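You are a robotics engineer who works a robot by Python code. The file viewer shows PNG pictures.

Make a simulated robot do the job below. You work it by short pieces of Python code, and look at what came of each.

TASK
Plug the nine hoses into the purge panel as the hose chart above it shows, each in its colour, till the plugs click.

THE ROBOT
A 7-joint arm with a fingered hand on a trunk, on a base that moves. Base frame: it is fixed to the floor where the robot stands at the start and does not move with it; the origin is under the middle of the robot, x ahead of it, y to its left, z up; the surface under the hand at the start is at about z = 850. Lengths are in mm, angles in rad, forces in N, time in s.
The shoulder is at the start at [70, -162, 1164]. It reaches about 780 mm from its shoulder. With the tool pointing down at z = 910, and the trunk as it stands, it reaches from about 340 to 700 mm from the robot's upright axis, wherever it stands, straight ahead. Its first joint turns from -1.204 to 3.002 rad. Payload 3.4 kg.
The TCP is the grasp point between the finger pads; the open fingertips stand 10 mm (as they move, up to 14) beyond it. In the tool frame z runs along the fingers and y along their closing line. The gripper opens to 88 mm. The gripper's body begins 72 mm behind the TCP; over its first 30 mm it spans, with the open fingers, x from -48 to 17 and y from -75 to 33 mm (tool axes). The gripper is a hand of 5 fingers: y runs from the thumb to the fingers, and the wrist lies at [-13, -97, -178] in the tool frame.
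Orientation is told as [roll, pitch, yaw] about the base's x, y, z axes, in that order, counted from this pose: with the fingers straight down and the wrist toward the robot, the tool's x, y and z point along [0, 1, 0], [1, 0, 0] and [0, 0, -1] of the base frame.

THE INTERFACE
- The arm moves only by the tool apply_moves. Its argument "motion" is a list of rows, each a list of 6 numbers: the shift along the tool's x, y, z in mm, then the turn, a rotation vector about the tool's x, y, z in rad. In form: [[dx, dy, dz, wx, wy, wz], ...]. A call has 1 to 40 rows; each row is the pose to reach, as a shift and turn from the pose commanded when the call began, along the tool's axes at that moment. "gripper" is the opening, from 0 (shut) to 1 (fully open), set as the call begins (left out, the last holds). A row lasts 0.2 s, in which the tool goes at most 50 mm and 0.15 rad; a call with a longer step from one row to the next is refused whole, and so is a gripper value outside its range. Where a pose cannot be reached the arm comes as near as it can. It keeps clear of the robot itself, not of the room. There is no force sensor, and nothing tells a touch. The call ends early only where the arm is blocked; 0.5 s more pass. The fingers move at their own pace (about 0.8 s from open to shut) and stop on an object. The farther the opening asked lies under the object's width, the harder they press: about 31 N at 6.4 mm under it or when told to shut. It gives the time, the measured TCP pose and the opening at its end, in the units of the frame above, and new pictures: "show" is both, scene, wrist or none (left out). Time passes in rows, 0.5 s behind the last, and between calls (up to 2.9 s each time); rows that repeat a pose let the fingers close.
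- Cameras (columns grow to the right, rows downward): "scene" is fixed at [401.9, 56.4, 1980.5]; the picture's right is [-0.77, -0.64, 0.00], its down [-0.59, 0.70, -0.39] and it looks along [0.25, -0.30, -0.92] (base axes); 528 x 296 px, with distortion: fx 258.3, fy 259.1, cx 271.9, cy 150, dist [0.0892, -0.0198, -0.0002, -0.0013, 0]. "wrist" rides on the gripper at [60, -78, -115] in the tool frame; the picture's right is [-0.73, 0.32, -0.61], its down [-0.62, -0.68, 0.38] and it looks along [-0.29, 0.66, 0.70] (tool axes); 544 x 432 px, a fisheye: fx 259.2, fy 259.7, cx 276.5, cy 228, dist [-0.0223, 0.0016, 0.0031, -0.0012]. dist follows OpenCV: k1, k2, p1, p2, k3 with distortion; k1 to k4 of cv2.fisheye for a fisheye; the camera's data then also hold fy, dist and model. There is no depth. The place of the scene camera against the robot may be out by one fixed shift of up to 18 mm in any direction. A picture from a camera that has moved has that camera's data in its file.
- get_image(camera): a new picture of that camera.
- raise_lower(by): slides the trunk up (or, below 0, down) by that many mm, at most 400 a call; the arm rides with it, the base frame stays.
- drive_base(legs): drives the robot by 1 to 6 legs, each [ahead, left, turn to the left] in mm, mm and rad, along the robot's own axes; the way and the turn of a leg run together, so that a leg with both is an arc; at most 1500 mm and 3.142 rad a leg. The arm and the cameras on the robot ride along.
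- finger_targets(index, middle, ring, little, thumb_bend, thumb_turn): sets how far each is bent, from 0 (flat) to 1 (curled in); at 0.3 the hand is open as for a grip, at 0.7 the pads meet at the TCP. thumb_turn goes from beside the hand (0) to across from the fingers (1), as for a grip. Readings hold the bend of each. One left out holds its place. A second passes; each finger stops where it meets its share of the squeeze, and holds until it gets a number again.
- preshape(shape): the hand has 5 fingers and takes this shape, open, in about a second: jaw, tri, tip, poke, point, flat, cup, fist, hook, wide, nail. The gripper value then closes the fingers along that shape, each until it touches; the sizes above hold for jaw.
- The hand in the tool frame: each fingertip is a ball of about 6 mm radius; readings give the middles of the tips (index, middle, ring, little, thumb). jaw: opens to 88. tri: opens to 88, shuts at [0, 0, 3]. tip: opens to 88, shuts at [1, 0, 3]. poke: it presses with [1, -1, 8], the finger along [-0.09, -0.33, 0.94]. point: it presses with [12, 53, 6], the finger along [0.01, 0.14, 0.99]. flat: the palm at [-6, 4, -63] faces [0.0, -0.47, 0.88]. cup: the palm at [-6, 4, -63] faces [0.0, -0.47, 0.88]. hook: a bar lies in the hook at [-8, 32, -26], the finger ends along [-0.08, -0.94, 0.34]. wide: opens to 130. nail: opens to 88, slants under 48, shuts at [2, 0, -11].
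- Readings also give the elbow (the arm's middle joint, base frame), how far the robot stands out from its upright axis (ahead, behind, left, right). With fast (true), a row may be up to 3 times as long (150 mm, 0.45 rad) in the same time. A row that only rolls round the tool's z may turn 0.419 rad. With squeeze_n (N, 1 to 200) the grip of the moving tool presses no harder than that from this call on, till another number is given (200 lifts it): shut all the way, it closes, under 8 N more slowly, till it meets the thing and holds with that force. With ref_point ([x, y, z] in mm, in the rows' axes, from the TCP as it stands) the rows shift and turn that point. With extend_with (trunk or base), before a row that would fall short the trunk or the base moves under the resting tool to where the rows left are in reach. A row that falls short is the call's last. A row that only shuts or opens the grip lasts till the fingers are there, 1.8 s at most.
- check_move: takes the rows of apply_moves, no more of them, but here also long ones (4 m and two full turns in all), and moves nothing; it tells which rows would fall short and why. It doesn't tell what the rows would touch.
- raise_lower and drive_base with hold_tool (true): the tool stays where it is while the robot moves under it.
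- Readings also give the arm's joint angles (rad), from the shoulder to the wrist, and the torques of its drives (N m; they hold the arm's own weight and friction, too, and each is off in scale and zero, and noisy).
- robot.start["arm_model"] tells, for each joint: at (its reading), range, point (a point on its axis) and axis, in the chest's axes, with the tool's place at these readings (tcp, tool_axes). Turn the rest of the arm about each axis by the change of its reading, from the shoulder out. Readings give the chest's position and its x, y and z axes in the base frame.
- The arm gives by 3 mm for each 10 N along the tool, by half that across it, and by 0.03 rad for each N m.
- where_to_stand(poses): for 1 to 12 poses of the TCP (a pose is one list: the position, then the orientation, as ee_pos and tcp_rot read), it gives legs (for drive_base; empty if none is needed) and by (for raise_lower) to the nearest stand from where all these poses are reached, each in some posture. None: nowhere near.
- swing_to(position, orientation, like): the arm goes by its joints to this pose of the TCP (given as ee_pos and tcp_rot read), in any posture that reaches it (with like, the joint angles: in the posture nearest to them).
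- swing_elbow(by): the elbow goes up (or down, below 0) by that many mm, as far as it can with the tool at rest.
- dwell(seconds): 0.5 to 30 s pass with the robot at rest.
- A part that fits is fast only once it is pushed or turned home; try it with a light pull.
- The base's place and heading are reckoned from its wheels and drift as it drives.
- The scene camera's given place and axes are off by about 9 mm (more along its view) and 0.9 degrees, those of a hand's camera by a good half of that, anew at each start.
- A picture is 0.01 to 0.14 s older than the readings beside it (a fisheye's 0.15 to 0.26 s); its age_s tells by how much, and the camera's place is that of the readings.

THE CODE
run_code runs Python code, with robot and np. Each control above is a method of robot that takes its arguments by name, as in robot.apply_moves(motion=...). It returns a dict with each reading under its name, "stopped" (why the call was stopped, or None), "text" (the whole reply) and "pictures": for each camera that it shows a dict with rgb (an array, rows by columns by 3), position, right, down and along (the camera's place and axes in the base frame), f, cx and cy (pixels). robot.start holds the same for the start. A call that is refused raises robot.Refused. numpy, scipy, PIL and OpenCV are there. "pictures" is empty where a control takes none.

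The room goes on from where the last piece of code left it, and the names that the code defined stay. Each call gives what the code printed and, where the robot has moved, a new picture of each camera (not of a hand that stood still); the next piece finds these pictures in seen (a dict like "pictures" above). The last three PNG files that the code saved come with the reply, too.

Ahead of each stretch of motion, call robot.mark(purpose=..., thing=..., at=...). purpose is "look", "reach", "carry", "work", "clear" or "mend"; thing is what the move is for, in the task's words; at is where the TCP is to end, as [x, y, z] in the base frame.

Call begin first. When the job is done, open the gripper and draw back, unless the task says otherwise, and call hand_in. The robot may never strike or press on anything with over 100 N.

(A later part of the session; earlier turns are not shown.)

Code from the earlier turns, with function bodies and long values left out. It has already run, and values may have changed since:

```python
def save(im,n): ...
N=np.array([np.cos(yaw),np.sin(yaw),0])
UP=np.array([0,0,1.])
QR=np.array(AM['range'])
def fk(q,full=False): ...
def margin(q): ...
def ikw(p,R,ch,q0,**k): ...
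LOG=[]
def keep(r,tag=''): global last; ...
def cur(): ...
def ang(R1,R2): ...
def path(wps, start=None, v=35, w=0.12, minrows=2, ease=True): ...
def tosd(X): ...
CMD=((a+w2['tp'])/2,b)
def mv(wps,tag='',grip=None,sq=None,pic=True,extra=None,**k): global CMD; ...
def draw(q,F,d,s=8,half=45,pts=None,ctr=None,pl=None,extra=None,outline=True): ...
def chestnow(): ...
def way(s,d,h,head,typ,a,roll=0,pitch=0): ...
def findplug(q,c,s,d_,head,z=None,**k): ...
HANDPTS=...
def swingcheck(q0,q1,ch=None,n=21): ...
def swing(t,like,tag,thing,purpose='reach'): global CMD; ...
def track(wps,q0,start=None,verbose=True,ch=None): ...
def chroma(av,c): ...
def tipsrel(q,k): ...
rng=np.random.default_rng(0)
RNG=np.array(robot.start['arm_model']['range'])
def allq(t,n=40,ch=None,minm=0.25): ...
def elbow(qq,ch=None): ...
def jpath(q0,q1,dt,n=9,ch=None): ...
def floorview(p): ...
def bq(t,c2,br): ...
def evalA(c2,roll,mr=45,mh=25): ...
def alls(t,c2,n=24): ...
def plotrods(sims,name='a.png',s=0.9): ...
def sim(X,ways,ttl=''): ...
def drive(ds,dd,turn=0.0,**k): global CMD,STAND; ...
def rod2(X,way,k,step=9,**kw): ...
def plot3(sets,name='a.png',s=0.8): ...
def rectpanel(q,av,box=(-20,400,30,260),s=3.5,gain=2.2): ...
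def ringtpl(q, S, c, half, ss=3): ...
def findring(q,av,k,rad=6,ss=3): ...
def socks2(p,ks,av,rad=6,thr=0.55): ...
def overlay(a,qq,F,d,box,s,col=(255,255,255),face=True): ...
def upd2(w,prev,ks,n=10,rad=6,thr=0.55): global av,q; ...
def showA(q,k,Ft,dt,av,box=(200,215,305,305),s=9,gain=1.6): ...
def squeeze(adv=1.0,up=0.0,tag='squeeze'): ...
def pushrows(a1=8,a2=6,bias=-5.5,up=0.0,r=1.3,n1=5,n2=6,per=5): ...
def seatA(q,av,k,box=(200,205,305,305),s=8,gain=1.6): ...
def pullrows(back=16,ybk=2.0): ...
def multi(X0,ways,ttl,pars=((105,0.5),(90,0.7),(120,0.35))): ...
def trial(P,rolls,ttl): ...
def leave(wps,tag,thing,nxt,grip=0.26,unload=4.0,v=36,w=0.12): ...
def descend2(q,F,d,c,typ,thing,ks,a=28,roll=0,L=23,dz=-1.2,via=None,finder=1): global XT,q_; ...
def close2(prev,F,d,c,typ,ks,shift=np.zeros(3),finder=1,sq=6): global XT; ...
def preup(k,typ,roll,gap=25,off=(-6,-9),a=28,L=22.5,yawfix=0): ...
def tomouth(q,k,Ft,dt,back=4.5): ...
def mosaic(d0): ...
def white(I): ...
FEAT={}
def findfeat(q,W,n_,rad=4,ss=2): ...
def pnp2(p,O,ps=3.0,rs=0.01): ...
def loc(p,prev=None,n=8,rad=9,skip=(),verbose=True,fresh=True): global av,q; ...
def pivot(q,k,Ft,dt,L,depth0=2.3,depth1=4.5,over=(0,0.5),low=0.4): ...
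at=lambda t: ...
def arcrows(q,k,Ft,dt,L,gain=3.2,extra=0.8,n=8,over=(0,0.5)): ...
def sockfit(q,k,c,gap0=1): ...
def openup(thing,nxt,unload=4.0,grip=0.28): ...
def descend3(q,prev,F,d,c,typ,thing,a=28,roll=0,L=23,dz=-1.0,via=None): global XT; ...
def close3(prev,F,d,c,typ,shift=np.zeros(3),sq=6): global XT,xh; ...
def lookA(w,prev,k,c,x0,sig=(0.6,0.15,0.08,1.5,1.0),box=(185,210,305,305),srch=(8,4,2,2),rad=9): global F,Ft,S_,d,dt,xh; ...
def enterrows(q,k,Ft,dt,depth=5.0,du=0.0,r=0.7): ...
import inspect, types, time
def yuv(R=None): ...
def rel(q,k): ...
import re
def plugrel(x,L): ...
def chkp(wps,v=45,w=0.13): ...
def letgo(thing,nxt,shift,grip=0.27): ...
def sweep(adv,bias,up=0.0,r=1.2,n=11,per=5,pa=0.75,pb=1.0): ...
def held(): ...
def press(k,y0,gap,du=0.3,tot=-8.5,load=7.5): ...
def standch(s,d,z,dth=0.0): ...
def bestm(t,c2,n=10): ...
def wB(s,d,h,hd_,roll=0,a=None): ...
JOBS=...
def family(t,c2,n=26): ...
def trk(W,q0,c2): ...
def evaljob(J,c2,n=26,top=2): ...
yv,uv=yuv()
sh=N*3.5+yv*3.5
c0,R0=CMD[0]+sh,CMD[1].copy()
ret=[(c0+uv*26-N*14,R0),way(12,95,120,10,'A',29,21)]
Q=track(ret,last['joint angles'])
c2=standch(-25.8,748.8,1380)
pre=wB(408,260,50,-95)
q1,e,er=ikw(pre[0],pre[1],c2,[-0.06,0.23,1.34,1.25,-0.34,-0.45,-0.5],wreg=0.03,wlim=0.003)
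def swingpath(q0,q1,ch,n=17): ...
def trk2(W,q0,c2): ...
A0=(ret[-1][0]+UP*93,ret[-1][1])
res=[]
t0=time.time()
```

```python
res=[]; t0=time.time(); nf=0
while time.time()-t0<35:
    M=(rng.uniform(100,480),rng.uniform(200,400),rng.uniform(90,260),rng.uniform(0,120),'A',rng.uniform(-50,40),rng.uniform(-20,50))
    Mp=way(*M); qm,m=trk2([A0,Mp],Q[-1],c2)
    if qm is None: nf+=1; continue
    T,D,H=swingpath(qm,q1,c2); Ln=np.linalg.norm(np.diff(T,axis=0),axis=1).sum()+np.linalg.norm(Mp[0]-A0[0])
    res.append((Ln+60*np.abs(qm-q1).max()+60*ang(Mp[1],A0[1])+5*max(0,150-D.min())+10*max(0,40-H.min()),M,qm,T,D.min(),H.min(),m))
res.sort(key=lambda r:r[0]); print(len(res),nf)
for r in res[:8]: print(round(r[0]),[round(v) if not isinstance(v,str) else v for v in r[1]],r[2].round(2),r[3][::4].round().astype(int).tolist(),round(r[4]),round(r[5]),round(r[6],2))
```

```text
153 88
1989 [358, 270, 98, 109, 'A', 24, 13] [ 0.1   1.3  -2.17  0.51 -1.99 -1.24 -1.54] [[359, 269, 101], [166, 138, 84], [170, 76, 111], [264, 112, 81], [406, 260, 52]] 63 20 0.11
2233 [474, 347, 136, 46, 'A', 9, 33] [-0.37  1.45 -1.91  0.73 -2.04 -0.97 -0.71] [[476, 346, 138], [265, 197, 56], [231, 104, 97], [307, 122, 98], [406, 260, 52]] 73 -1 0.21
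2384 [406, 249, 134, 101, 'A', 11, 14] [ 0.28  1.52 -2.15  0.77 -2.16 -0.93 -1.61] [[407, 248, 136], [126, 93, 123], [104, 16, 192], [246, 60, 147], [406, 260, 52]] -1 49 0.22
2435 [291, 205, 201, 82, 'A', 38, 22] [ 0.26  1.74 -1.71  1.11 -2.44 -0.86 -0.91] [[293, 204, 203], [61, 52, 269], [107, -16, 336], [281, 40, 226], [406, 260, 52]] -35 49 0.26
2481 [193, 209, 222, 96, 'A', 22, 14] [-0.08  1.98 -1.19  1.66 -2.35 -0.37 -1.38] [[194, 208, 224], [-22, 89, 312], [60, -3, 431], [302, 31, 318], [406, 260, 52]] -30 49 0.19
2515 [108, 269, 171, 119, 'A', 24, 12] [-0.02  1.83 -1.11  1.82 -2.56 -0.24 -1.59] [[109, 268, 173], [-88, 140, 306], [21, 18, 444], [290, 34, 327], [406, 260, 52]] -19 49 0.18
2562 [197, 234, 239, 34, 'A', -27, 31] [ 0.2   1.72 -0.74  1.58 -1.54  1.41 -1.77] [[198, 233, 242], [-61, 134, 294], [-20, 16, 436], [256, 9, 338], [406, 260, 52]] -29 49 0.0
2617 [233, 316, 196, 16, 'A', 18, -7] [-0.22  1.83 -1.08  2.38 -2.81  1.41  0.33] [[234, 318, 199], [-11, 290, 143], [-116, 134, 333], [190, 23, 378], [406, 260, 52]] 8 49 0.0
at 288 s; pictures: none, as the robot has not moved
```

```python
def fam2(t,c2,seed,steps=14):
    # walk the self-motion both ways
    q0,e,er=ikw(t[0],t[1],c2,seed,wreg=0.01,wlim=0.001); out=[q0]
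    for sgn in (1,-1):
        qq=q0.copy(); prev=None; L_=[]
        for i in range(steps):
            p,R,ps,ax=fk(qq,True); J=np.vstack([np.cross(ax,p-ps).T/300,ax.T]); nv=np.linalg.svd(J)[2][-1]
            nv=nv*sgn*np.sign(nv[2]) if prev is None else nv*np.sign(nv@prev); prev=nv
            qn,e,er=ikw(t[0],t[1],c2,np.clip(qq+0.45*nv,QR[:,0]+0.01,QR[:,1]-0.01),wreg=0.02,wlim=0.0001)
            if e>1 or margin(qn)<0.05 or np.abs(qn-qq).max()<0.1: break
            qq=qn; L_.append(qq)
        out=out+L_ if sgn==1 else L_[::-1]+out
    return out
for z in (1287,1380):
    c2=standch(-25.8,748.8,z); W=[wB(*a) for a in JOBS['b2']]; print(z)
    for q0 in fam2(W[0],c2,[0,1.22,-1.45,1.11,0.03,-0.87,1.96]):
        sc,Q_,s_=trk(W,q0,c2); print('  ',round(sc,2),q0.round(2).tolist(),Q_[-1].round(2).tolist(),round(float(s_),2),round(float(np.abs(Q_[:,5]).min()),2),elbow(q0,c2))
```

```text
1287
   0.14 [0.93, 1.53, -2.43, 1.54, 0.07, -0.98, 2.02] [0.66, 1.34, -0.88, 1.39, 1.45, -0.44, -1.19] 0.53 0.34 [272. 379. 403.]
   0.11 [0.62, 1.54, -2.1, 1.54, 0.07, -0.98, 2.0] [0.5, 1.3, -0.66, 1.39, 1.4, -0.51, -1.22] 0.69 0.35 [274. 382. 403.]
   0.03 [0.3, 1.55, -1.78, 1.54, 0.07, -0.98, 1.99] [-1.12, 1.91, 0.43, 1.39, -0.11, 0.05, 0.81] 0.4 0.05 [276. 384. 403.]
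   0.01 [-0.01, 1.55, -1.46, 1.54, 0.07, -0.98, 1.97] [-1.14, 1.89, 0.47, 1.39, -0.48, 0.05, 1.16] 0.37 0.05 [277. 386. 402.]
   0.0 [-0.32, 1.54, -1.14, 1.54, 0.06, -0.98, 1.96] [-1.15, 1.89, 0.48, 1.4, -0.65, 0.06, 1.33] 0.34 0.06 [279. 387. 402.]
   0.0 [-0.63, 1.54, -0.81, 1.54, 0.06, -0.98, 1.95] [-1.15, 1.89, 0.49, 1.4, -0.71, 0.06, 1.38] 0.35 0.06 [281. 390. 402.]
   0.0 [-0.94, 1.52, -0.48, 1.54, 0.05, -0.98, 1.92] [-1.15, 1.89, 0.49, 1.4, -0.72, 0.06, 1.39] 0.36 0.06 [284. 394. 401.]
1380
   0.37 [0.45, 1.18, -2.17, 1.11, 0.16, -0.85, 2.22] [1.15, 1.21, -1.84, 1.17, -0.08, 0.07, 0.57] 0.24 0.05 [225. 374. 397.]
   0.37 [0.23, 1.21, -1.81, 1.11, 0.09, -0.87, 2.08] [1.17, 1.21, -1.88, 1.17, 0.09, 0.07, 0.41] 0.27 0.05 [242. 389. 399.]
   0.37 [-0.0, 1.22, -1.45, 1.11, 0.04, -0.87, 1.96] [1.2, 1.21, -1.93, 1.17, 0.29, 0.07, 0.23] 0.37 0.05 [256. 404. 398.]
   0.32 [-0.23, 1.19, -1.09, 1.11, -0.03, -0.87, 1.83] [1.23, 1.2, -1.98, 1.17, 0.48, 0.08, 0.06] 0.48 0.06 [268. 421. 394.]
   -0.29 [-0.42, 1.13, -0.73, 1.11, -0.1, -0.87, 1.68] [0.59, 1.18, -0.98, 1.17, 1.66, -0.26, -1.49] 1.09 0.07 [279. 443. 387.]
   -1 [-0.56, 1.02, -0.38, 1.11, -0.18, -0.85, 1.49] [-1.15, 2.09, 0.0, 1.64, -0.97, -0.49, 1.87] 9.0 0.48 [286. 471. 374.]
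   0.0 [-0.62, 0.88, -0.06, 1.11, -0.28, -0.8, 1.26] [0.41, 1.1, -0.62, 1.17, 1.49, -0.39, -1.5] 0.47 0.27 [286. 503. 353.]
   0.11 [-0.6, 0.71, 0.23, 1.11, -0.38, -0.74, 0.99] [0.37, 1.08, -0.54, 1.17, 1.45, -0.43, -1.51] 0.45 0.31 [273. 534. 326.]
   0.19 [-0.52, 0.55, 0.5, 1.11, -0.45, -0.66, 0.7] [0.34, 1.05, -0.45, 1.17, 1.41, -0.47, -1.52] 0.41 0.36 [248. 556. 297.]
   0.26 [-0.41, 0.41, 0.75, 1.11, -0.49, -0.57, 0.4] [0.3, 1.01, -0.35, 1.17, 1.36, -0.52, -1.54] 0.35 0.42 [214. 565. 271.]
   0.33 [-0.28, 0.31, 0.99, 1.11, -0.48, -0.48, 0.07] [0.28, 0.95, -0.23, 1.17, 1.3, -0.58, -1.57] 0.29 0.48 [179. 562. 252.]
   0.42 [-0.15, 0.25, 1.21, 1.11, -0.41, -0.41, -0.28] [0.26, 0.88, -0.08, 1.17, 1.21, -0.67, -1.62] 0.24 0.41 [147. 549. 240.]
   0.42 [-0.03, 0.22, 1.4, 1.11, -0.28, -0.36, -0.63] [0.27, 0.73, 0.16, 1.17, 1.06, -0.82, -1.72] 0.24 0.36 [122. 532. 236.]
   0.37 [0.08, 0.21, 1.58, 1.11, -0.12, -0.34, -1.0] [0.29, 0.66, 0.28, 1.17, 0.98, -0.9, -1.78] 0.24 0.34 [102. 513. 236.]
   0.28 [0.18, 0.22, 1.74, 1.11, 0.05, -0.33, -1.37] [0.3, 0.62, 0.33, 1.17, 0.94, -0.93, -1.81] 0.24 0.33 [ 87. 492. 240.]
   0.19 [0.29, 0.24, 1.91, 1.11, 0.22, -0.35, -1.73] [0.31, 0.59, 0.38, 1.17, 0.9, -0.96, -1.84] 0.24 0.35 [ 75. 469. 247.]
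   0.05 [0.4, 0.29, 2.09, 1.11, 0.36, -0.39, -2.1] [0.34, 0.55, 0.45, 1.17, 0.85, -1.01, -1.89] 0.24 0.39 [ 68. 443. 259.]
at 288 s; pictures: none, as the robot has not moved
```

```python
def maxJ5(t,c2):
    F_=fam2(t,c2,[0,1.22,-1.45,1.11,0.03,-0.87,1.96],steps=10); F_=[a for a in F_ if a[2]<1.0 and abs(a[2])<2.3]
    if not F_: return None
    a=max(F_,key=lambda a:a[4]); return a
for nm,pk in (('b2',(411,260,8,-95)),('b3',(287,284,8,-108))):
  for st in ((-25.8,748.8,1200),(-25.8,748.8,1287),(-25.8,748.8,1380),(60,820,1287),(150,800,1330)):
    c2=standch(*st); o=[]
    for a,ro in ((46,0),(40,0),(46,5),(46,-5),(40,-5)):
        r=maxJ5(wB(*pk,ro,a),c2); o.append(None if r is None else (round(float(r[4]-np.pi),2),round(float(r[2]),1),round(float(r[5]),1)))
    print(nm,st,o)
```

```text
b2 (-25.8, 748.8, 1200) [(-3.04, -2.0, -1.0), (-2.97, -2.3, -1.0), (-3.09, -0.8, -1.1), (-2.93, -2.3, -1.0), (-2.84, -2.3, -0.9)]
b2 (-25.8, 748.8, 1287) [(-3.07, -2.1, -1.0), (-3.15, -0.5, -0.9), (-3.13, -2.1, -1.1), (-3.0, -2.1, -0.9), (-3.05, -2.1, -0.8)]
b2 (-25.8, 748.8, 1380) [(-2.99, -2.2, -0.9), (-3.1, -2.2, -0.8), (-3.02, -2.2, -0.9), (-2.93, -2.2, -0.8), (-3.04, -2.2, -0.7)]
b2 (60, 820, 1287) [(-2.85, -2.0, -1.1), (-2.86, -2.3, -1.0), (-2.93, -2.0, -1.1), (-2.76, -2.0, -1.0), (-2.75, -2.3, -0.9)]
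b2 (150, 800, 1330) [(-2.78, -2.0, -1.3), (-2.82, -2.0, -1.2), (-2.99, -1.3, -1.4), (-2.71, -2.0, -1.2), (-2.73, -2.0, -1.1)]
b3 (-25.8, 748.8, 1200) [(-2.5, -0.4, -1.2), (-2.61, -0.6, -1.2), (-2.59, -0.4, -1.4), (-2.57, -1.1, -1.4), (-2.55, -0.6, -1.0)]
b3 (-25.8, 748.8, 1287) [(-2.69, -2.1, -1.4), (-2.76, -2.0, -1.3), None, (-2.68, -1.3, -1.4), (-2.67, -2.3, -1.2)]
b3 (-25.8, 748.8, 1380) [(-2.65, -2.1, -1.2), (-2.72, -2.1, -1.2), (-2.69, -2.1, -1.3), (-2.59, -2.1, -1.2), (-2.66, -2.1, -1.1)]
b3 (60, 820, 1287) [None, (-2.56, -2.0, -1.4), None, (-2.44, -2.1, -1.4), (-2.55, -1.6, -1.4)]
b3 (150, 800, 1330) [None, None, None, (-2.24, -2.3, -1.4), (-2.36, -2.1, -1.4)]
at 288 s; pictures: none, as the robot has not moved
```

```python
def seq(W,q0,c2,show=True,nm=''):
    sc,Q_,s_=trk(W,np.array(q0,float),c2)
    if show: print('  ',nm,round(sc,2),'end',Q_[-1].round(2).tolist(),'step',round(float(s_),2),'|J6|min',round(float(np.abs(Q_[:,5]).min()),2),'worst joint',int(np.argmin(np.minimum(Q_-QR[:,0],QR[:,1]-Q_).min(0)))+1,elbow(Q_[-1],c2))
    return Q_
for z in (1287,1340,1380,1420):
    c2=standch(-25.8,748.8,z); print(z)
    A0=(ret[-1][0]+UP*(z-1287),ret[-1][1])
    for mid in (way(150,230,170,55,'A',0,12),way(170,250,150,65,'A',-15,10)):
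        Qa=seq([A0,mid,wB(284,283,50,-108),wB(287,284,8,-108)],Q[-1],c2,nm='to pick')
    Qb=seq([wB(*a) for a in JOBS['b3']],Qa[-1],c2,nm='carry')
```

```text
1287
   to pick -1 end [-1.15, 1.69, -0.06, 1.95, -2.65, 1.41, -1.25] step 9.0 |J6|min 1.13 worst joint 6 [248. 355. 427.]
   to pick -1 end [-1.15, 1.69, -0.06, 1.95, -2.65, 1.41, -1.25] step 9.0 |J6|min 1.29 worst joint 6 [248. 355. 427.]
   carry -1 end [-1.15, 1.67, -0.05, 1.96, -2.74, 1.41, -1.29] step 9.0 |J6|min 1.41 worst joint 6 [252. 358. 425.]
1340
   to pick 0.0 end [0.65, 1.27, -1.95, 1.6, -2.69, 1.34, -1.21] step 0.32 |J6|min 1.07 worst joint 6 [223. 355. 392.]
   to pick 0.0 end [0.65, 1.27, -1.96, 1.6, -2.69, 1.34, -1.21] step 0.19 |J6|min 1.23 worst joint 6 [223. 355. 392.]
   carry -1 end [1.37, 1.44, -2.57, 1.91, -2.86, 1.39, -1.43] step 9.0 |J6|min 1.34 worst joint 5 [244. 353. 457.]
1380
   to pick 0.06 end [0.57, 1.14, -1.94, 1.41, -2.68, 1.26, -1.18] step 0.18 |J6|min 1.02 worst joint 6 [202. 358. 398.]
   to pick 0.08 end [0.64, 1.13, -2.05, 1.41, -2.65, 1.24, -1.15] step 0.18 |J6|min 1.16 worst joint 6 [196. 352. 400.]
   carry -1 end [1.2, 1.29, -2.57, 1.78, -2.86, 1.32, -1.24] step 9.0 |J6|min 1.24 worst joint 5 [211. 334. 472.]
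1420
   to pick 0.08 end [0.58, 0.98, -2.09, 1.18, -2.59, 1.13, -1.12] step 0.22 |J6|min 0.95 worst joint 6 [169. 360. 403.]
   to pick 0.08 end [0.6, 0.98, -2.13, 1.18, -2.58, 1.12, -1.11] step 0.22 |J6|min 1.09 worst joint 6 [166. 359. 404.]
   carry -1 end [1.12, 1.16, -2.57, 1.66, -2.86, 1.25, -1.23] step 9.0 |J6|min 1.12 worst joint 5 [182. 323. 490.]
at 288 s; pictures: none, as the robot has not moved
```

```python
def setroll(J,ro): return [a[:4]+(a[4]*ro/-8.0,) for a in J]
for z in (1287,1340,1390):
    c2=standch(-25.8,748.8,z); print(z)
    for k in ('b2','b3'):
        W=[wB(*a) for a in JOBS[k]]
        q0,e,er=ikw(W[0][0],W[0][1],c2,[0.3,1.25,-1.75,1.3,0.2,-1.0,2.0],wreg=0.01,wlim=0.001)
        for ro in (5,-8,-22):
            seq([wB(*a) for a in setroll(JOBS[k],ro)],q0,c2,nm='%s roll %d from %s'%(k,ro,q0.round(1)))
for tag,r in LOG:
    if 'L5' in tag or 'y3' in tag: print(tag,r.get('joint angles'))
```

```text
1287
   b2 roll 5 from [ 0.3  1.5 -1.8  1.5  0.1 -1.   2. ] 0.25 end [0.68, 1.38, -1.03, 1.33, -0.81, 0.24, 1.26] step 0.21 |J6|min 0.03 worst joint 4 [231. 347. 384.]
   b2 roll -8 from [ 0.3  1.5 -1.8  1.5  0.1 -1.   2. ] 0.03 end [-1.13, 1.91, 0.43, 1.39, -0.13, 0.05, 0.83] step 0.4 |J6|min 0.05 worst joint 1 [189. 316. 464.]
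   b2 roll -22 from [ 0.3  1.5 -1.8  1.5  0.1 -1.   2. ] 0.14 end [-1.01, 2.17, 0.1, 1.42, 0.4, -0.05, 0.46] step 0.24 |J6|min 0.05 worst joint 1 [128. 300. 508.]
   b3 roll 5 from [ 0.9  1.4 -2.1  1.8  0.4 -1.4  1.9] -1 end [1.42, 1.54, -2.57, 1.92, 0.37, -1.41, 1.76] step 9.0 |J6|min 1.41 worst joint 6 [265. 371. 411.]
   b3 roll -8 from [ 0.9  1.4 -2.1  1.8  0.4 -1.4  1.9] -1 end [1.42, 1.54, -2.57, 1.92, 0.37, -1.41, 1.76] step 9.0 |J6|min 1.41 worst joint 6 [265. 371. 411.]
   b3 roll -22 from [ 0.9  1.4 -2.1  1.8  0.4 -1.4  1.9] -1 end [1.42, 1.54, -2.57, 1.92, 0.37, -1.41, 1.76] step 9.0 |J6|min 1.41 worst joint 6 [265. 372. 411.]
1340
   b2 roll 5 from [ 0.3  1.4 -1.8  1.3  0.1 -0.9  2. ] 0.03 end [1.35, 1.28, -2.1, 1.21, -2.29, -0.29, 2.97] step 0.7 |J6|min 0.11 worst joint 7 [195. 321. 453.]
   b2 roll -8 from [ 0.3  1.4 -1.8  1.3  0.1 -0.9  2. ] 0.09 end [0.83, 1.29, -1.26, 1.28, 1.61, -0.25, -1.3] step 0.71 |J6|min 0.15 worst joint 4 [206. 334. 423.]
   b2 roll -22 from [ 0.3  1.4 -1.8  1.3  0.1 -0.9  2. ] 0.29 end [0.74, 1.22, -1.02, 1.32, 1.08, -0.57, -1.02] step 0.26 |J6|min 0.54 worst joint 4 [194. 331. 406.]
   b3 roll 5 from [ 0.4  1.3 -1.7  1.6  0.4 -1.4  1.9] -1 end [1.5, 1.35, -2.57, 1.0, -2.19, -0.69, 3.0] step 9.0 |J6|min 0.35 worst joint 6 [218. 334. 462.]
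   b3 roll -8 from [ 0.4  1.3 -1.7  1.6  0.4 -1.4  1.9] 0.0 end [1.39, 1.44, -2.15, 1.1, 0.2, 0.37, 0.28] step 0.72 |J6|min 0.09 worst joint 6 [235. 345. 464.]
   b3 roll -22 from [ 0.4  1.3 -1.7  1.6  0.4 -1.4  1.9] -0.06 end [0.44, 1.43, -0.89, 1.22, 1.77, -0.38, -1.67] step 0.86 |J6|min 0.21 worst joint 6 [245. 358. 439.]
1390
   b2 roll 5 from [ 0.2  1.2 -1.8  1.   0.1 -0.8  2.1] 0.12 end [1.13, 1.17, -2.0, 1.03, -2.17, -0.4, 2.88] step 0.48 |J6|min 0.24 worst joint 7 [171. 316. 469.]
   b2 roll -8 from [ 0.2  1.2 -1.8  1.   0.1 -0.8  2.1] 0.37 end [1.07, 1.19, -1.77, 1.13, -0.06, 0.08, 0.53] step 0.25 |J6|min 0.04 worst joint 6 [176. 318. 470.]
   b2 roll -22 from [ 0.2  1.2 -1.8  1.   0.1 -0.8  2.1] 0.42 end [1.01, 1.16, -1.57, 1.19, 1.11, -0.32, -0.86] step 0.37 |J6|min 0.32 worst joint 4 [169. 317. 462.]
   b3 roll 5 from [ 0.4  1.1 -1.7  1.4  0.4 -1.3  1.9] -1 end [1.19, 1.17, -2.57, 0.75, -1.93, -0.87, 3.0] step 9.0 |J6|min 0.52 worst joint 7 [181. 320. 470.]
   b3 roll -8 from [ 0.4  1.1 -1.7  1.4  0.4 -1.3  1.9] -0.05 end [1.29, 1.27, -2.37, 0.93, -2.32, -0.5, 3.0] step 0.85 |J6|min 0.22 worst joint 7 [198. 324. 492.]
   b3 roll -22 from [ 0.4  1.1 -1.7  1.4  0.4 -1.3  1.9] 0.07 end [1.37, 1.3, -2.29, 1.07, 0.22, 0.17, 0.23] step 0.48 |J6|min 0.04 worst joint 6 [202. 325. 502.]
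pre L5 [0.492, 1.787, -0.97, 1.714, -2.012, 1.056, -0.403]
near L5 [0.497, 1.73, -0.929, 1.618, -2.002, 1.091, -0.461]
enter L5 [0.504, 1.702, -0.906, 1.581, -2.005, 1.112, -0.49]
push L5 [0.515, 1.653, -0.873, 1.506, -2.004, 1.141, -0.553]
push2 L5 [0.522, 1.627, -0.857, 1.494, -2.037, 1.178, -0.497]
pull L5 [0.504, 1.672, -0.881, 1.569, -2.046, 1.15, -0.426]
open L5 [0.501, 1.669, -0.885, 1.566, -2.04, 1.15, -0.433]
regrip L5 [1.883, 1.356, -2.581, 1.548, -2.325, 1.333, -0.157]
close L5 [1.887, 1.374, -2.571, 1.56, -2.347, 1.342, -0.161]
square L5 [1.902, 1.353, -2.527, 1.501, -2.206, 1.4, -0.302]
open2 L5 [1.934, 1.422, -2.527, 1.6, -2.368, 1.403, -0.222]
regrip2 L5 [1.634, 1.751, -2.164, 1.691, -2.541, 0.846, -0.154]
regrip3 L5 [1.639, 1.71, -2.121, 1.655, -2.367, 0.927, -0.237]
close2 L5 [1.641, 1.714, -2.117, 1.653, -2.365, 0.929, -0.244]
pre y3 [0.663, 2.101, -1.641, 1.997, 0.29, -0.895, 1.396]
pre L5 [0.424, 1.782, -1.401, 1.386, -2.365, -0.599, 2.936]
pre y3b [0.553, 1.965, -1.688, 1.95, 0.131, -0.998, 1.55]
lift y3 [0.541, 1.962, -1.759, 2.021, 0.021, -1.051, 1.649]
up y3 [0.557, 2.283, -1.766, 2.299, -0.36, -0.829, 1.614]
pre L5 [1.175, 1.785, -1.845, 1.419, -0.143, 0.387, 0.494]
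setdown y3 [1.497, 1.881, -2.239, 1.504, 0.166, 0.278, 0.346]
shift y3 [1.248, 1.855, -2.049, 1.522, 0.138, 0.283, 0.55]
pre L5 [1.164, 1.794, -1.841, 1.417, -0.08, 0.401, 0.407]
near L5 [1.136, 1.766, -1.792, 1.384, -0.12, 0.428, 0.447]
enter L5 [1.145, 1.74, -1.799, 1.33, -0.103, 0.456, 0.428]
push L5 [1.138, 1.7, -1.787, 1.243, -0.117, 0.515, 0.445]
pinch L5 [1.14, 1.749, -1.805, 1.356, -0.084, 0.435, 0.407]
squeeze L5 [1.134, 1.744, -1.794, 1.346, -0.093, 0.442, 0.417]
push L5 [1.127, 1.714, -1.785, 1.283, -0.103, 0.487, 0.433]
push2 L5 [1.129, 1.705, -1.789, 1.25, -0.086, 0.508, 0.419]
pull L5 [1.127, 1.735, -1.789, 1.312, -0.08, 0.459, 0.41]
release L5 [1.03, 1.969, -1.609, 1.662, -0.332, 0.372, 0.672]
pre y3L [-0.445, 0.777, 0.274, 1.862, -2.552, 0.759, -2.1]
at 288 s; pictures: none, as the robot has not moved
```

```python
ZC=1375; c2=standch(-25.8,748.8,ZC); A0=(ret[-1][0]+UP*(ZC-1287),ret[-1][1])
pre=wB(408,260,50,-95)
q1,e,er=ikw(pre[0],pre[1],c2,[-0.3,0.3,1.05,1.33,-0.4,-0.6,-0.05],wreg=0.03,wlim=0.001); print(q1.round(2),e)
Ms=[(A0,Q[-1].copy(),0,'ret')]; Ts=[(pre,q1,0,'pre')]; t0=time.time()
while time.time()-t0<18:
    M=(rng.uniform(-20,300),rng.uniform(150,360),rng.uniform(120,260),rng.uniform(0,100),'A',rng.uniform(-20,45),rng.uniform(-10,50))
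    Mp=way(*M); qm,m=trk2([A0,Mp],Q[-1],c2)
    if qm is not None and m>0.03: Ms.append((Mp,qm,np.linalg.norm(Mp[0]-A0[0])+100*ang(Mp[1],A0[1]),M))
while time.time()-t0<36:
    M=(rng.uniform(50,420),rng.uniform(150,360),rng.uniform(100,260),rng.uniform(-130,-10),'B',rng.uniform(-20,50),rng.uniform(-35,15))
    Mp=way(*M); qm,m=trk2([pre,Mp],q1,c2)
    if qm is not None and m>0.1: Ts.append((Mp,qm,np.linalg.norm(Mp[0]-pre[0])+100*ang(Mp[1],pre[1]),M))
print(len(Ms),len(Ts))
cand=sorted([(a[2]+b[2]+120*np.abs(a[1]-b[1])@[1.2,1,1,1,0.3,0.7,0.2],i,j) for i,a in enumerate(Ms) for j,b in enumerate(Ts)])[:2500]
res=[]
for _,i,j in cand:
    T,D,H=swingpath(Ms[i][1],Ts[j][1],c2,9); Ln=np.linalg.norm(np.diff(T,axis=0),axis=1).sum()
    res.append((Ms[i][2]+Ts[j][2]+Ln+100*ang(Ms[i][0][1],Ts[j][0][1])+5*max(0,170-D.min())+10*max(0,45-H.min()),i,j,T,D.min(),H.min()))
    if time.time()-t0>55: break
res.sort(key=lambda r:r[0]); rd=lambda M:M if isinstance(M,str) else [round(v) if not isinstance(v,str) else v for v in M]
for r in res[:6]: print(round(r[0]),rd(Ms[r[1]][3]),Ms[r[1]][1].round(1),rd(Ts[r[2]][3]),Ts[r[2]][1].round(1),r[3][::2].round().astype(int).tolist(),round(r[4]),round(r[5]))
```

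```text
[-0.35  0.28  1.01  1.36 -0.3  -0.65 -0.09] 0.0073998045396142225
108 75
1555 [250, 193, 163, 92, 'A', 35, 18] [ 0.1  1.7 -1.4  1.1 -2.6 -0.8 -1. ] [196, 278, 133, -49, 'B', 50, 6] [-0.8  0.2  0.6  2.1 -0.1 -0.5 -0.3] [[252, 192, 165], [39, 173, 140], [10, 165, 140], [83, 201, 116], [194, 279, 135]] 131 66
1587 [250, 193, 163, 92, 'A', 35, 18] [ 0.1  1.7 -1.4  1.1 -2.6 -0.8 -1. ] [193, 282, 147, -61, 'B', 44, 5] [-0.7  0.1  0.7  2.2 -0.1 -0.8 -0.3] [[252, 192, 165], [16, 171, 168], [1, 148, 195], [93, 183, 160], [192, 282, 149]] 132 96
1588 [20, 235, 180, 59, 'A', 29, 37] [ 0.8  1.7 -1.5  2.  -2.   0.5 -1. ] [196, 278, 133, -49, 'B', 50, 6] [-0.8  0.2  0.6  2.1 -0.1 -0.5 -0.3] [[22, 235, 182], [-189, 298, 241], [-230, 267, 311], [-78, 192, 250], [194, 279, 135]] 180 130
1632 [-9, 203, 236, 90, 'A', 35, 11] [ 0.8  1.7 -1.4  2.  -2.4  0.4 -1.2] [196, 278, 133, -49, 'B', 50, 6] [-0.8  0.2  0.6  2.1 -0.1 -0.5 -0.3] [[-6, 203, 238], [-201, 286, 292], [-227, 257, 355], [-70, 181, 272], [194, 279, 135]] 155 130
1643 [20, 235, 180, 59, 'A', 29, 37] [ 0.8  1.7 -1.5  2.  -2.   0.5 -1. ] [168, 313, 149, -54, 'B', 33, -8] [-0.7  0.3  0.7  2.3  0.2 -1.2 -0.4] [[22, 235, 182], [-202, 290, 289], [-205, 228, 371], [-37, 177, 275], [167, 314, 152]] 167 145
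1672 [20, 235, 180, 59, 'A', 29, 37] [ 0.8  1.7 -1.5  2.  -2.   0.5 -1. ] [50, 280, 118, -27, 'B', 43, -14] [-0.6  0.4  0.3  2.2  0.  -1.1 -0.6] [[22, 235, 182], [-184, 292, 259], [-224, 255, 331], [-118, 197, 260], [49, 281, 120]] 180 112
at 288 s; pictures: none, as the robot has not moved
```

```python
t0=time.time()
for z in (1340,1385):
  c2=standch(-25.8,748.8,z)
  for k in ('b2','b3'):
    print(z,k); W=[wB(*a) for a in JOBS[k]]
    for q0 in fam2(W[0],c2,[0,1.22,-1.45,1.11,0.03,-0.87,1.96])[::1]:
        if q0[2]>1.3 or q0[2]<-2.2: continue
        o=[]
        for ro in (-15,-25):
            sc,Q_,s_=trk([wB(*a) for a in setroll(JOBS[k],ro)],q0,c2); o.append((round(float(sc),2),round(float(np.abs(Q_[:,5]).min()),2),Q_[-1].round(1).tolist()))
        print('  ',q0.round(1).tolist(),o)
print(time.time()-t0)
```

```text
1340 b2
   [0.5, 1.3, -2.1, 1.3, 0.1, -0.9, 2.1] [(0.3, 0.32, [1.0, 1.3, -1.4, 1.3, 1.3, -0.3, -1.0]), (0.3, 0.55, [1.0, 1.2, -1.3, 1.3, 1.1, -0.6, -0.9])]
   [0.3, 1.4, -1.8, 1.3, 0.1, -0.9, 2.0] [(0.3, 0.37, [0.8, 1.3, -1.1, 1.3, 1.3, -0.4, -1.1]), (0.3, 0.61, [0.8, 1.2, -1.0, 1.3, 1.0, -0.6, -1.0])]
   [-0.0, 1.4, -1.5, 1.3, 0.0, -0.9, 2.0] [(0.3, 0.45, [0.5, 1.2, -0.8, 1.3, 1.2, -0.5, -1.2]), (0.3, 0.7, [0.6, 1.1, -0.7, 1.3, 1.0, -0.7, -1.1])]
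   [-0.3, 1.3, -1.1, 1.3, 0.0, -0.9, 1.9] [(-1.0, 0.3, [-1.2, 2.2, 0.0, 1.5, -0.9, -0.3, 1.9]), (-1.0, 0.27, [-1.2, 2.3, 0.0, 1.5, -0.4, -0.3, 1.4])]
   [-0.5, 1.3, -0.8, 1.3, -0.0, -0.9, 1.8] [(-1.0, 0.34, [-1.2, 2.2, 0.0, 1.5, -0.9, -0.3, 1.9]), (-1.0, 0.27, [-1.2, 2.3, 0.0, 1.5, -0.4, -0.3, 1.4])]
   [-0.7, 1.2, -0.4, 1.3, -0.1, -0.9, 1.6] [(-1.0, 0.35, [-1.2, 2.2, 0.0, 1.5, -0.9, -0.3, 1.9]), (-1.0, 0.27, [-1.2, 2.3, 0.0, 1.5, -0.4, -0.3, 1.4])]
   [-0.8, 1.1, -0.1, 1.3, -0.1, -0.9, 1.4] [(0.0, 0.69, [0.3, 1.0, -0.2, 1.3, 1.1, -0.7, -1.3]), (0.0, 0.86, [0.4, 1.0, -0.3, 1.3, 0.9, -0.9, -1.3])]
   [-0.8, 0.9, 0.2, 1.3, -0.2, -0.9, 1.1] [(0.04, 0.69, [0.3, 1.0, -0.2, 1.3, 1.1, -0.7, -1.3]), (0.05, 0.86, [0.4, 1.0, -0.3, 1.3, 0.9, -0.9, -1.3])]
   [-0.7, 0.7, 0.4, 1.3, -0.3, -0.8, 0.8] [(0.14, 0.71, [0.3, 1.0, -0.2, 1.3, 1.1, -0.8, -1.4]), (0.16, 0.82, [0.4, 1.0, -0.3, 1.3, 0.9, -0.9, -1.3])]
   [-0.6, 0.5, 0.6, 1.3, -0.3, -0.7, 0.5] [(0.23, 0.73, [0.3, 1.0, -0.2, 1.3, 1.0, -0.8, -1.4]), (0.25, 0.75, [0.4, 1.0, -0.3, 1.3, 0.9, -0.9, -1.3])]
   [-0.5, 0.4, 0.9, 1.3, -0.3, -0.7, 0.2] [(0.3, 0.67, [0.3, 1.0, -0.1, 1.3, 1.0, -0.8, -1.4]), (0.25, 0.67, [0.4, 1.0, -0.3, 1.3, 0.9, -0.9, -1.3])]
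   [-0.3, 0.3, 1.1, 1.3, -0.3, -0.6, -0.2] [(0.3, 0.61, [0.3, 0.9, -0.1, 1.3, 1.0, -0.8, -1.4]), (0.23, 0.61, [0.4, 1.0, -0.3, 1.3, 0.8, -0.9, -1.3])]
   [-0.1, 0.2, 1.3, 1.3, -0.2, -0.6, -0.5] [(0.3, 0.55, [0.3, 0.9, -0.0, 1.3, 1.0, -0.9, -1.4]), (0.18, 0.55, [0.4, 0.9, -0.2, 1.3, 0.8, -0.9, -1.3])]
1340 b3
   [0.2, 1.3, -1.3, 1.6, 0.3, -1.4, 1.8] [(0.0, 0.03, [0.6, 1.4, -1.1, 1.2, -0.8, 0.3, 1.0]), (0.0, 0.26, [0.6, 1.4, -1.0, 1.2, 1.6, -0.4, -1.5])]
1385 b2
   [0.4, 1.2, -2.2, 1.1, 0.2, -0.8, 2.2] [(0.37, 0.01, [1.4, 1.1, -2.2, 1.2, 0.5, -0.0, 0.1]), (0.39, 0.33, [1.2, 1.2, -1.8, 1.2, 1.0, -0.3, -0.7])]
   [0.2, 1.2, -1.8, 1.1, 0.1, -0.9, 2.1] [(0.27, 0.02, [1.4, 1.1, -2.2, 1.2, 0.7, -0.0, -0.2]), (0.41, 0.42, [1.0, 1.2, -1.5, 1.2, 1.0, -0.4, -0.9])]
   [-0.0, 1.2, -1.5, 1.1, 0.0, -0.9, 2.0] [(0.21, 0.23, [0.9, 1.2, -1.4, 1.2, 1.4, -0.2, -1.1]), (0.41, 0.5, [0.8, 1.1, -1.1, 1.2, 1.0, -0.5, -1.0])]
   [-0.2, 1.2, -1.1, 1.1, -0.0, -0.9, 1.8] [(0.35, 0.29, [0.7, 1.2, -1.1, 1.2, 1.3, -0.3, -1.2]), (0.41, 0.58, [0.6, 1.1, -0.8, 1.2, 1.0, -0.6, -1.1])]
   [-0.4, 1.1, -0.7, 1.1, -0.1, -0.9, 1.7] [(-1.0, 0.44, [-1.2, 2.1, 0.0, 1.7, -0.7, -0.4, 1.6]), (0.28, 0.65, [0.5, 1.0, -0.6, 1.2, 0.9, -0.7, -1.2])]
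   [-0.5, 1.0, -0.4, 1.1, -0.2, -0.8, 1.5] [(-1.0, 0.44, [-1.2, 2.1, 0.0, 1.7, -0.7, -0.4, 1.6]), (-1.0, 0.39, [-1.2, 2.2, 0.0, 1.7, -0.3, -0.4, 1.2])]
   [-0.6, 0.9, -0.1, 1.1, -0.3, -0.8, 1.2] [(0.0, 0.47, [0.4, 1.0, -0.5, 1.2, 1.2, -0.5, -1.3]), (0.0, 0.72, [0.4, 1.0, -0.4, 1.2, 0.9, -0.7, -1.3])]
   [-0.6, 0.7, 0.2, 1.1, -0.4, -0.7, 1.0] [(0.12, 0.5, [0.4, 1.0, -0.5, 1.2, 1.2, -0.6, -1.4]), (0.14, 0.72, [0.4, 0.9, -0.4, 1.2, 0.9, -0.8, -1.3])]
   [-0.5, 0.5, 0.5, 1.1, -0.5, -0.6, 0.7] [(0.21, 0.53, [0.4, 1.0, -0.4, 1.2, 1.1, -0.6, -1.4]), (0.23, 0.64, [0.4, 0.9, -0.3, 1.2, 0.9, -0.8, -1.3])]
   [-0.4, 0.4, 0.8, 1.1, -0.5, -0.5, 0.4] [(0.29, 0.54, [0.3, 1.0, -0.3, 1.2, 1.1, -0.6, -1.4]), (0.32, 0.54, [0.4, 0.9, -0.3, 1.2, 0.8, -0.8, -1.3])]
   [-0.3, 0.3, 1.0, 1.1, -0.5, -0.5, 0.1] [(0.37, 0.45, [0.3, 0.9, -0.2, 1.2, 1.1, -0.7, -1.5]), (0.35, 0.45, [0.4, 0.9, -0.3, 1.2, 0.8, -0.8, -1.4])]
   [-0.1, 0.3, 1.2, 1.1, -0.4, -0.4, -0.3] [(0.42, 0.38, [0.3, 0.8, -0.1, 1.2, 1.0, -0.8, -1.5]), (0.31, 0.38, [0.4, 0.8, -0.2, 1.2, 0.8, -0.8, -1.4])]
1385 b3
   [0.6, 1.1, -2.1, 1.4, 0.5, -1.2, 2.0] [(0.07, 0.06, [0.5, 1.3, -1.0, 1.0, -0.7, 0.3, 0.8]), (0.0, 0.02, [1.6, 1.3, -2.6, 1.1, 0.5, 0.1, 0.0])]
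   [0.4, 1.1, -1.7, 1.4, 0.4, -1.3, 1.9] [(0.06, 0.05, [0.4, 1.3, -0.9, 1.0, -0.8, 0.3, 0.9]), (0.0, 0.03, [1.6, 1.3, -2.6, 1.1, 0.5, 0.1, 0.0])]
   [0.2, 1.1, -1.4, 1.4, 0.3, -1.3, 1.8] [(0.04, 0.04, [0.3, 1.3, -0.8, 1.0, -0.9, 0.4, 0.9]), (-0.02, 0.17, [0.5, 1.3, -1.1, 1.1, 1.7, -0.3, -1.7])]
   [-0.1, 1.1, -1.0, 1.4, 0.2, -1.4, 1.7] [(0.01, 0.03, [0.3, 1.3, -0.7, 1.0, -0.9, 0.4, 1.0]), (-0.04, 0.24, [0.3, 1.3, -0.8, 1.1, 1.6, -0.4, -1.7])]
14.149702310562134
at 288 s; pictures: none, as the robot has not moved
```

```python
ZC=1385; c2=standch(-25.8,748.8,ZC); A0=(ret[-1][0]+UP*(ZC-1287),ret[-1][1])
def bestswing(A0,qA,pre,q1s,c2,samp,tmax=20,dmin=150,hmin=42,top=4):
    t0=time.time(); Ms=[(A0,np.array(qA),0,'ret')]
    while time.time()-t0<tmax*0.7:
        M=samp(); Mp=way(*M); qm,m=trk2([A0,Mp],qA,c2)
        if qm is not None and m>0.03: Ms.append((Mp,qm,np.linalg.norm(Mp[0]-A0[0])+100*ang(Mp[1],A0[1]),M))
    res=[]
    for a in Ms:
        for q1 in q1s:
            T,D,H=swingpath(a[1],q1,c2,9); Ln=np.linalg.norm(np.diff(T,axis=0),axis=1).sum()
            res.append((a[2]+Ln+100*ang(a[0][1],pre[1])+5*max(0,dmin-D.min())+10*max(0,hmin-H.min()),a,q1,T,D.min(),H.min()))
    res.sort(key=lambda r:r[0])
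    for r in res[:top]: print(round(r[0]),rd(r[1][3]),r[1][1].round(1),r[2].round(1),r[3][::2].round().astype(int).tolist(),round(r[4]),round(r[5]))
    return res
pre=wB(408,260,55,-95)
q1s=[ikw(pre[0],pre[1],c2,s_,wreg=0.03,wlim=0.001)[0] for s_ in ([0.2,1.3,-1.8,1.3,0.05,-0.9,2.1],[0,1.3,-1.5,1.3,0,-0.9,2.0],[-0.2,1.3,-1.15,1.3,0,-0.9,1.85])]
res=bestswing(A0,Q[-1],pre,q1s,c2,lambda:(rng.uniform(0,330),rng.uniform(150,340),rng.uniform(120,240),rng.uniform(0,100),'A',rng.uniform(-20,45),rng.uniform(-10,50)))
print()
B0=wB(15,110,215,-5,-22); qB=ikw(B0[0],B0[1],c2,[0.6,1.3,-1.1,1.6,1.0,-0.6,-0.9],wreg=0.03,wlim=0.003)[0]; print(qB.round(2))
pre3=wB(284,283,55,-108)
q3s=[ikw(pre3[0],pre3[1],c2,s_,wreg=0.03,wlim=0.001)[0] for s_ in ([-0.3,0.1,0.7,1.6,-0.7,-1.1,0.4],[-0.1,-0.03,1.0,1.6,-0.8,-0.9,0.15])]
res3=bestswing(B0,qB,pre3,q3s,c2,lambda:(rng.uniform(0,300),rng.uniform(150,340),rng.uniform(130,240),rng.uniform(-90,0),'B',rng.uniform(20,50),rng.uniform(-30,10)))
```

```text
793 [244, 193, 193, 26, 'A', 34, 24] [ 1.   1.9 -1.9  1.8 -2.7  0.4 -0.1] [ 0.3  1.4 -1.8  1.3  0.1 -0.9  2. ] [[246, 194, 195], [219, 191, 161], [241, 174, 126], [311, 186, 85], [406, 260, 57]] 145 54
798 [183, 228, 158, 5, 'A', 29, 48] [ 1.   1.8 -2.1  1.9 -2.6  0.2  0.3] [ 0.3  1.4 -1.8  1.3  0.1 -0.9  2. ] [[185, 230, 159], [187, 219, 133], [224, 196, 104], [304, 198, 73], [406, 260, 57]] 153 54
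799 [178, 205, 187, 55, 'A', 32, 31] [ 0.1  1.9 -1.3  1.7 -2.3 -0.1 -0.7] [ 0.3  1.4 -1.8  1.3  0.1 -0.9  2. ] [[180, 205, 189], [196, 167, 173], [271, 154, 137], [351, 193, 92], [406, 260, 57]] 145 54
804 [133, 204, 174, 24, 'A', 16, 20] [ 0.8  1.7 -1.5  2.  -2.3  0.9 -0.5] [-0.2  1.4 -1.2  1.3  0.  -1.   1.9] [[134, 204, 176], [95, 226, 128], [124, 201, 92], [240, 193, 56], [406, 260, 57]] 152 41

[ 0.53  1.44 -1.01  1.84  0.58 -0.68 -0.28]
1064 [2, 202, 140, -33, 'B', 48, 4] [ 0.1  1.2 -0.9  2.  -0.4 -1.1  0.9] [-0.3  0.2  0.7  1.6 -0.7 -1.1  0.3] [[2, 203, 143], [-34, 152, 177], [24, 120, 181], [147, 150, 135], [282, 282, 57]] 98 54
1129 [41, 163, 194, -50, 'B', 42, 6] [ 0.2  1.4 -0.9  2.1 -0.1 -1.2  1. ] [-0.3  0.2  0.7  1.6 -0.7 -1.1  0.3] [[40, 164, 196], [-26, 125, 217], [12, 100, 212], [134, 134, 149], [282, 282, 57]] 77 54
1180 [53, 264, 133, -25, 'B', 48, -11] [ 0.1  1.4 -1.1  2.2 -0.4 -1.1  0.8] [-0.3  0.2  0.7  1.6 -0.7 -1.1  0.3] [[52, 265, 135], [-36, 192, 171], [-4, 133, 194], [128, 142, 151], [282, 282, 57]] 101 54
1222 [36, 246, 186, -36, 'B', 42, 0] [ 0.2  1.5 -1.1  2.3 -0.3 -1.2  1. ] [-0.3  0.2  0.7  1.6 -0.7 -1.1  0.3] [[35, 247, 188], [-51, 178, 220], [-17, 121, 233], [120, 130, 170], [282, 282, 57]] 92 54
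at 288 s; pictures: none, as the robot has not moved
```

```python
ret=[(c0+uv*20-N*10,R0),(c0+uv*26+UP*8-N*34,R0)]
Q=track(ret,last['joint angles']); A0=(ret[-1][0]+UP*(ZC-1287),ret[-1][1]); print(tosd(A0[0]).round())
pre=wB(406,262,58,-95)
q1s=[ikw(pre[0],pre[1],c2,s_,wreg=0.03,wlim=0.001)[0] for s_ in ([0.2,1.3,-1.8,1.3,0.05,-0.9,2.1],[0,1.3,-1.5,1.3,0,-0.9,2.0])]
res=bestswing(A0,Q[-1],pre,q1s,c2,lambda:(rng.uniform(150,330),rng.uniform(220,340),rng.uniform(130,210),rng.uniform(0,60),'A',rng.uniform(10,40),rng.uniform(10,50)),tmax=30,dmin=195,hmin=52,top=6)
```

```text
end [ 0.89  1.15 -1.19  1.43 -2.31  1.34 -0.21] margin 0.08 max step 0.16 J6 1.3 1.34 err 0.0
[  9.  64. 192.]
916 [267, 253, 157, 20, 'A', 22, 18] [ 0.8  1.9 -1.9  1.9 -2.8  0.5  0. ] [ 0.3  1.4 -1.8  1.4  0.1 -1.   2. ] [[268, 254, 160], [237, 266, 118], [242, 238, 91], [305, 219, 68], [404, 262, 60]] 175 53
920 [295, 255, 139, 20, 'A', 19, 15] [ 0.7  1.8 -2.   1.8 -2.8  0.5  0. ] [ 0.3  1.4 -1.8  1.4  0.1 -1.   2. ] [[296, 256, 141], [259, 266, 104], [257, 238, 82], [313, 219, 65], [404, 262, 60]] 175 52
920 [182, 304, 171, 22, 'A', 18, 33] [ 0.7  1.9 -1.8  2.1 -2.6  0.5 -0.2] [ 0.3  1.4 -1.8  1.4  0.1 -1.   2. ] [[184, 304, 173], [174, 289, 136], [211, 247, 101], [297, 227, 69], [404, 262, 60]] 181 53
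924 [181, 260, 133, 18, 'A', 19, 38] [ 0.6  1.8 -1.7  1.9 -2.4  0.3 -0.1] [ 0.3  1.4 -1.8  1.4  0.1 -1.   2. ] [[183, 260, 134], [180, 242, 112], [226, 214, 87], [310, 215, 65], [404, 262, 60]] 170 52
930 [209, 339, 189, 5, 'A', 15, 32] [ 0.7  2.1 -1.9  2.2 -2.5  0.6  0. ] [ 0.3  1.4 -1.8  1.4  0.1 -1.   2. ] [[211, 340, 191], [199, 323, 147], [225, 273, 107], [301, 238, 72], [404, 262, 60]] 188 54
932 [289, 299, 166, 10, 'A', 11, 14] [ 0.6  1.9 -1.8  2.  -2.5  0.7 -0.2] [ 0.3  1.4 -1.8  1.4  0.1 -1.   2. ] [[289, 299, 168], [247, 302, 120], [250, 264, 88], [311, 236, 64], [404, 262, 60]] 187 50
at 288 s; pictures: none, as the robot has not moved
```

```python
Mp=res[2][1][0]; q1=res[2][2]
letgo('blue plug in socket A',ret[-1][0],sh)
mv(ret,'retreat',pic=False,v=24)
robot.mark(purpose='reach',thing='second blue hose, free plug',at=[float(v) for v in pre[0]])
r=keep(robot.raise_lower(by=float(ZC-last['chest position'][2])),'raise'); CMD=cur(); print(r['stopped'],r['chest position'],tosd(CMD[0]).round())
mv([Mp],'over',pic=False,v=42,w=0.12)
T,D,H=swingpath(last['joint angles'],q1,chestnow(),9); print(T[::2].round().astype(int).tolist(),D.min().round(),H.min().round())
if D.min()>165 and H.min()>40:
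    w127=swing(pre,q1,'pre b2R','second blue hose, free plug'); FREE=last
    q=loc(w127,None,rad=12)
    F,d,E=findplug(q,'b',432,260,-95,srch=(12,6,3,2))
    save(draw(q,F,d,s=5,half=70,pts=E[:,:2]),'a.png')
```

```text
open rows 2 stopped None err s,d,h [ 0.4 -0.4  0.4] None gap 24.1 t 288.9
retreat rows 4 stopped None err [ 0.6 -0.7  0.7] None [-0.003  0.    -0.001] gap 23.5 q [0.953, 1.152, -1.274, 1.428, -2.285, 1.332, -0.188] t 290.1
None [4.4, -6.4, 1387.8] [ 10.  64. 192.]
over rows 9 stopped None err [-0.4  2.2  0.5] None [ 0.    -0.003  0.001] gap 23.4 q [0.611, 1.922, -1.738, 2.122, -2.597, 0.463, -0.108] t 294.9
[[181, 306, 176], [172, 297, 136], [209, 257, 100], [296, 235, 69], [406, 269, 62]] 190.0 53.0
pre b2R None [-0.   0.7 -0.8] 0.006 [0.262, 1.381, -1.77, 1.358, 0.084, -0.958, 2.014] [2.0, -8.2, 1388.3] 298.3
Traceback (most recent call last):
  File "code245", line 11, in <module>
    q=loc(w127,None,rad=12)
  File "code180", line 19, in loc
    uv,s_=findfeat(qq,W,n_,rad=rd)
          ~~~~~~~~^^^^^^^^^^^^^^^^
  File "code179", line 20, in findfeat
    cs=proj(q,np.array([X+Rr*a*ww/2/RS+UP*b*hh/2/RS for a in(-1,1) for b in(-1,1)])); c=proj(q,X)[0]
                          ~~~~~~~~~^~~
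TypeError: unsupported operand type(s) for /: 'float' and 'dict'
at 298 s; pictures: scene, wrist
```

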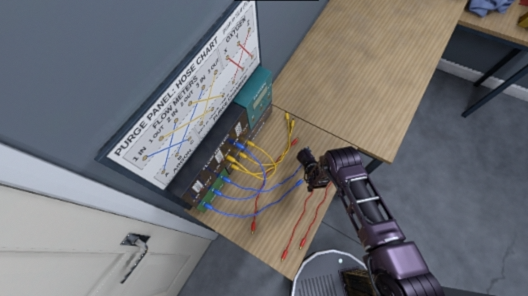

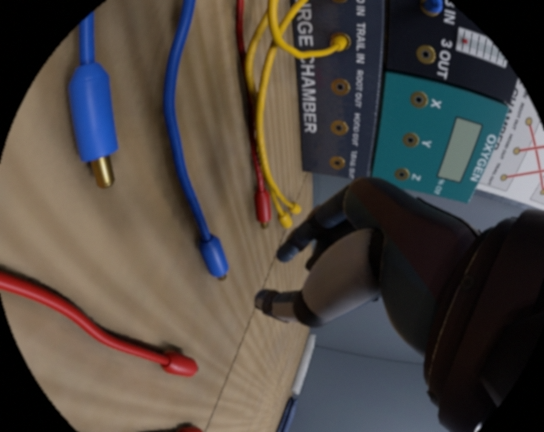

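```python
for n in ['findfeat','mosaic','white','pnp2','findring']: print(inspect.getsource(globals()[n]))
import linecache
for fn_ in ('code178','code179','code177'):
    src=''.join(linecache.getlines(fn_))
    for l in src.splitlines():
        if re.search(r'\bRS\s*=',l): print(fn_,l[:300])
print({k:(np.shape(v.get('T')) if isinstance(v,dict) else None) for k,v in list(FEAT.items())[:3]}, list(FEAT['tA'].keys()))
```

```text
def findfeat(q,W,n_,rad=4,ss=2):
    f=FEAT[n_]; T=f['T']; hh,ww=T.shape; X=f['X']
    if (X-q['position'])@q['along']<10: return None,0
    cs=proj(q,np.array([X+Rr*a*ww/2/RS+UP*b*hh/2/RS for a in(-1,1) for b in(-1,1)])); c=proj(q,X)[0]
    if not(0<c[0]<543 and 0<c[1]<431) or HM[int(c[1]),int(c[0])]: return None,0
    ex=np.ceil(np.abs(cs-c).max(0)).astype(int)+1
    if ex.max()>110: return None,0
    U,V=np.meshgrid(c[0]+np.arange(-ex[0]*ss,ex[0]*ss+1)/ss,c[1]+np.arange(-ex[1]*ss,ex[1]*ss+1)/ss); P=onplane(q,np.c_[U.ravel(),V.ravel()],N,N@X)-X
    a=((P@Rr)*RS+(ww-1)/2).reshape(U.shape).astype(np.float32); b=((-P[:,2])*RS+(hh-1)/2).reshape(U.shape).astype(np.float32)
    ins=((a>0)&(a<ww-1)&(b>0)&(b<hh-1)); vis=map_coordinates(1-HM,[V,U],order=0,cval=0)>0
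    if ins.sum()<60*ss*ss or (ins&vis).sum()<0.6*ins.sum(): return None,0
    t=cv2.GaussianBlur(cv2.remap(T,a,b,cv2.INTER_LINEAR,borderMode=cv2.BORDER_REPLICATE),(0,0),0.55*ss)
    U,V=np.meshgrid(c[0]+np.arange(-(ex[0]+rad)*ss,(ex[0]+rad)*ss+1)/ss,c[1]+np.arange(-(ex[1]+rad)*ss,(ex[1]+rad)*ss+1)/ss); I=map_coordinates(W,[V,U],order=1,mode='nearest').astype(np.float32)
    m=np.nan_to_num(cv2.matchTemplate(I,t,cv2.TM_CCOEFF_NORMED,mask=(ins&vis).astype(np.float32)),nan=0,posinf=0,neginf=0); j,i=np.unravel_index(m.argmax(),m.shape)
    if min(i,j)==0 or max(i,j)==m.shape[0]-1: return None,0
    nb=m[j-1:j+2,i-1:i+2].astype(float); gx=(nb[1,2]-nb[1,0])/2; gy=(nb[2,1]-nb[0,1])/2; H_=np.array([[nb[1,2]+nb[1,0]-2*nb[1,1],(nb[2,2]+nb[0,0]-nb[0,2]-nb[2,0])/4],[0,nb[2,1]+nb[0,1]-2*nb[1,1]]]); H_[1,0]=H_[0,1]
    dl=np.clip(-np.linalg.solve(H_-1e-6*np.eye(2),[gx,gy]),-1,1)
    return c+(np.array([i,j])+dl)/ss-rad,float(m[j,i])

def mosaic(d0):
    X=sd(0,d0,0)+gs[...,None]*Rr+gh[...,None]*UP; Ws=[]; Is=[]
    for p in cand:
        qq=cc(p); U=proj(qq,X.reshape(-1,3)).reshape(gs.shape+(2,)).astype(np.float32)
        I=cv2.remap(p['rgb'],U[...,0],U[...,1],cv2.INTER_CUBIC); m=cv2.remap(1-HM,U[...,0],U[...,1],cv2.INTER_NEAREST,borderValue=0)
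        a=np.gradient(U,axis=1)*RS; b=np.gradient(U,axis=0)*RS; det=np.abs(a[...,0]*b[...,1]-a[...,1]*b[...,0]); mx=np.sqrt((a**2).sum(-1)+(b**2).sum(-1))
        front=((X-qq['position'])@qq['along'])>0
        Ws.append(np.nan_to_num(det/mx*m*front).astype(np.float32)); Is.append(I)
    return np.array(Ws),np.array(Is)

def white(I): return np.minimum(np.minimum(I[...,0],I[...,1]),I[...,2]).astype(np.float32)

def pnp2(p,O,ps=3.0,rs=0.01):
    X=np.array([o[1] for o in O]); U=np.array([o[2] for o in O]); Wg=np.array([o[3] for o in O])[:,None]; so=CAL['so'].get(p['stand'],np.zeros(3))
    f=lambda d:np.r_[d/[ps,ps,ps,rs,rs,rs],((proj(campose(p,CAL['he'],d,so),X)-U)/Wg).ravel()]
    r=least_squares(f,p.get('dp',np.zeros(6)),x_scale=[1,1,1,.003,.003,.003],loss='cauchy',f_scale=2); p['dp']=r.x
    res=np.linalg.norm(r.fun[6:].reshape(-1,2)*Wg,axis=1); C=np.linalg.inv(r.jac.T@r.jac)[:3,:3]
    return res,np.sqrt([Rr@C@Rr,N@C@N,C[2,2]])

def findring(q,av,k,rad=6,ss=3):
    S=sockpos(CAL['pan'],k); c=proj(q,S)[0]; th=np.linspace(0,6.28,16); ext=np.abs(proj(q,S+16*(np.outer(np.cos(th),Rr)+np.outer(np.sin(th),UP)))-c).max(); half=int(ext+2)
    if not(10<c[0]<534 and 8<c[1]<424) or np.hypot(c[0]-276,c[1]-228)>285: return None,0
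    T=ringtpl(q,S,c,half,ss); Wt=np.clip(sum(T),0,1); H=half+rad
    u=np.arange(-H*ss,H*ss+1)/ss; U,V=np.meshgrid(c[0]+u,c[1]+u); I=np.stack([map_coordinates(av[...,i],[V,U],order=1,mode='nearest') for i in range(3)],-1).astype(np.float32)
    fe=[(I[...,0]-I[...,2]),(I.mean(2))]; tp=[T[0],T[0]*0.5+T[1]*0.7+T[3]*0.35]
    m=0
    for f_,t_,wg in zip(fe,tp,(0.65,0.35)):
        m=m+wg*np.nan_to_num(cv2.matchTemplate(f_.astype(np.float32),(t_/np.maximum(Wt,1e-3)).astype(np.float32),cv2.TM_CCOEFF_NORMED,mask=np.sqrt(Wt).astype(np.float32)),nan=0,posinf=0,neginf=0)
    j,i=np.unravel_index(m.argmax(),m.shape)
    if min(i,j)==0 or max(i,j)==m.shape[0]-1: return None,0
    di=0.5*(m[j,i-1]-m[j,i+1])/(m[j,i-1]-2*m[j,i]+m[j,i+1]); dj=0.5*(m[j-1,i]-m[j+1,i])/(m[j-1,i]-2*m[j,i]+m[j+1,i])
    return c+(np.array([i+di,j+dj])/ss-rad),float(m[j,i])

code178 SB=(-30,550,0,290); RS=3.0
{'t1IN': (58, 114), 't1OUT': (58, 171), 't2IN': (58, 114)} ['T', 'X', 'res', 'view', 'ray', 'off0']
at 298 s; pictures: none, as the robot has not moved
```

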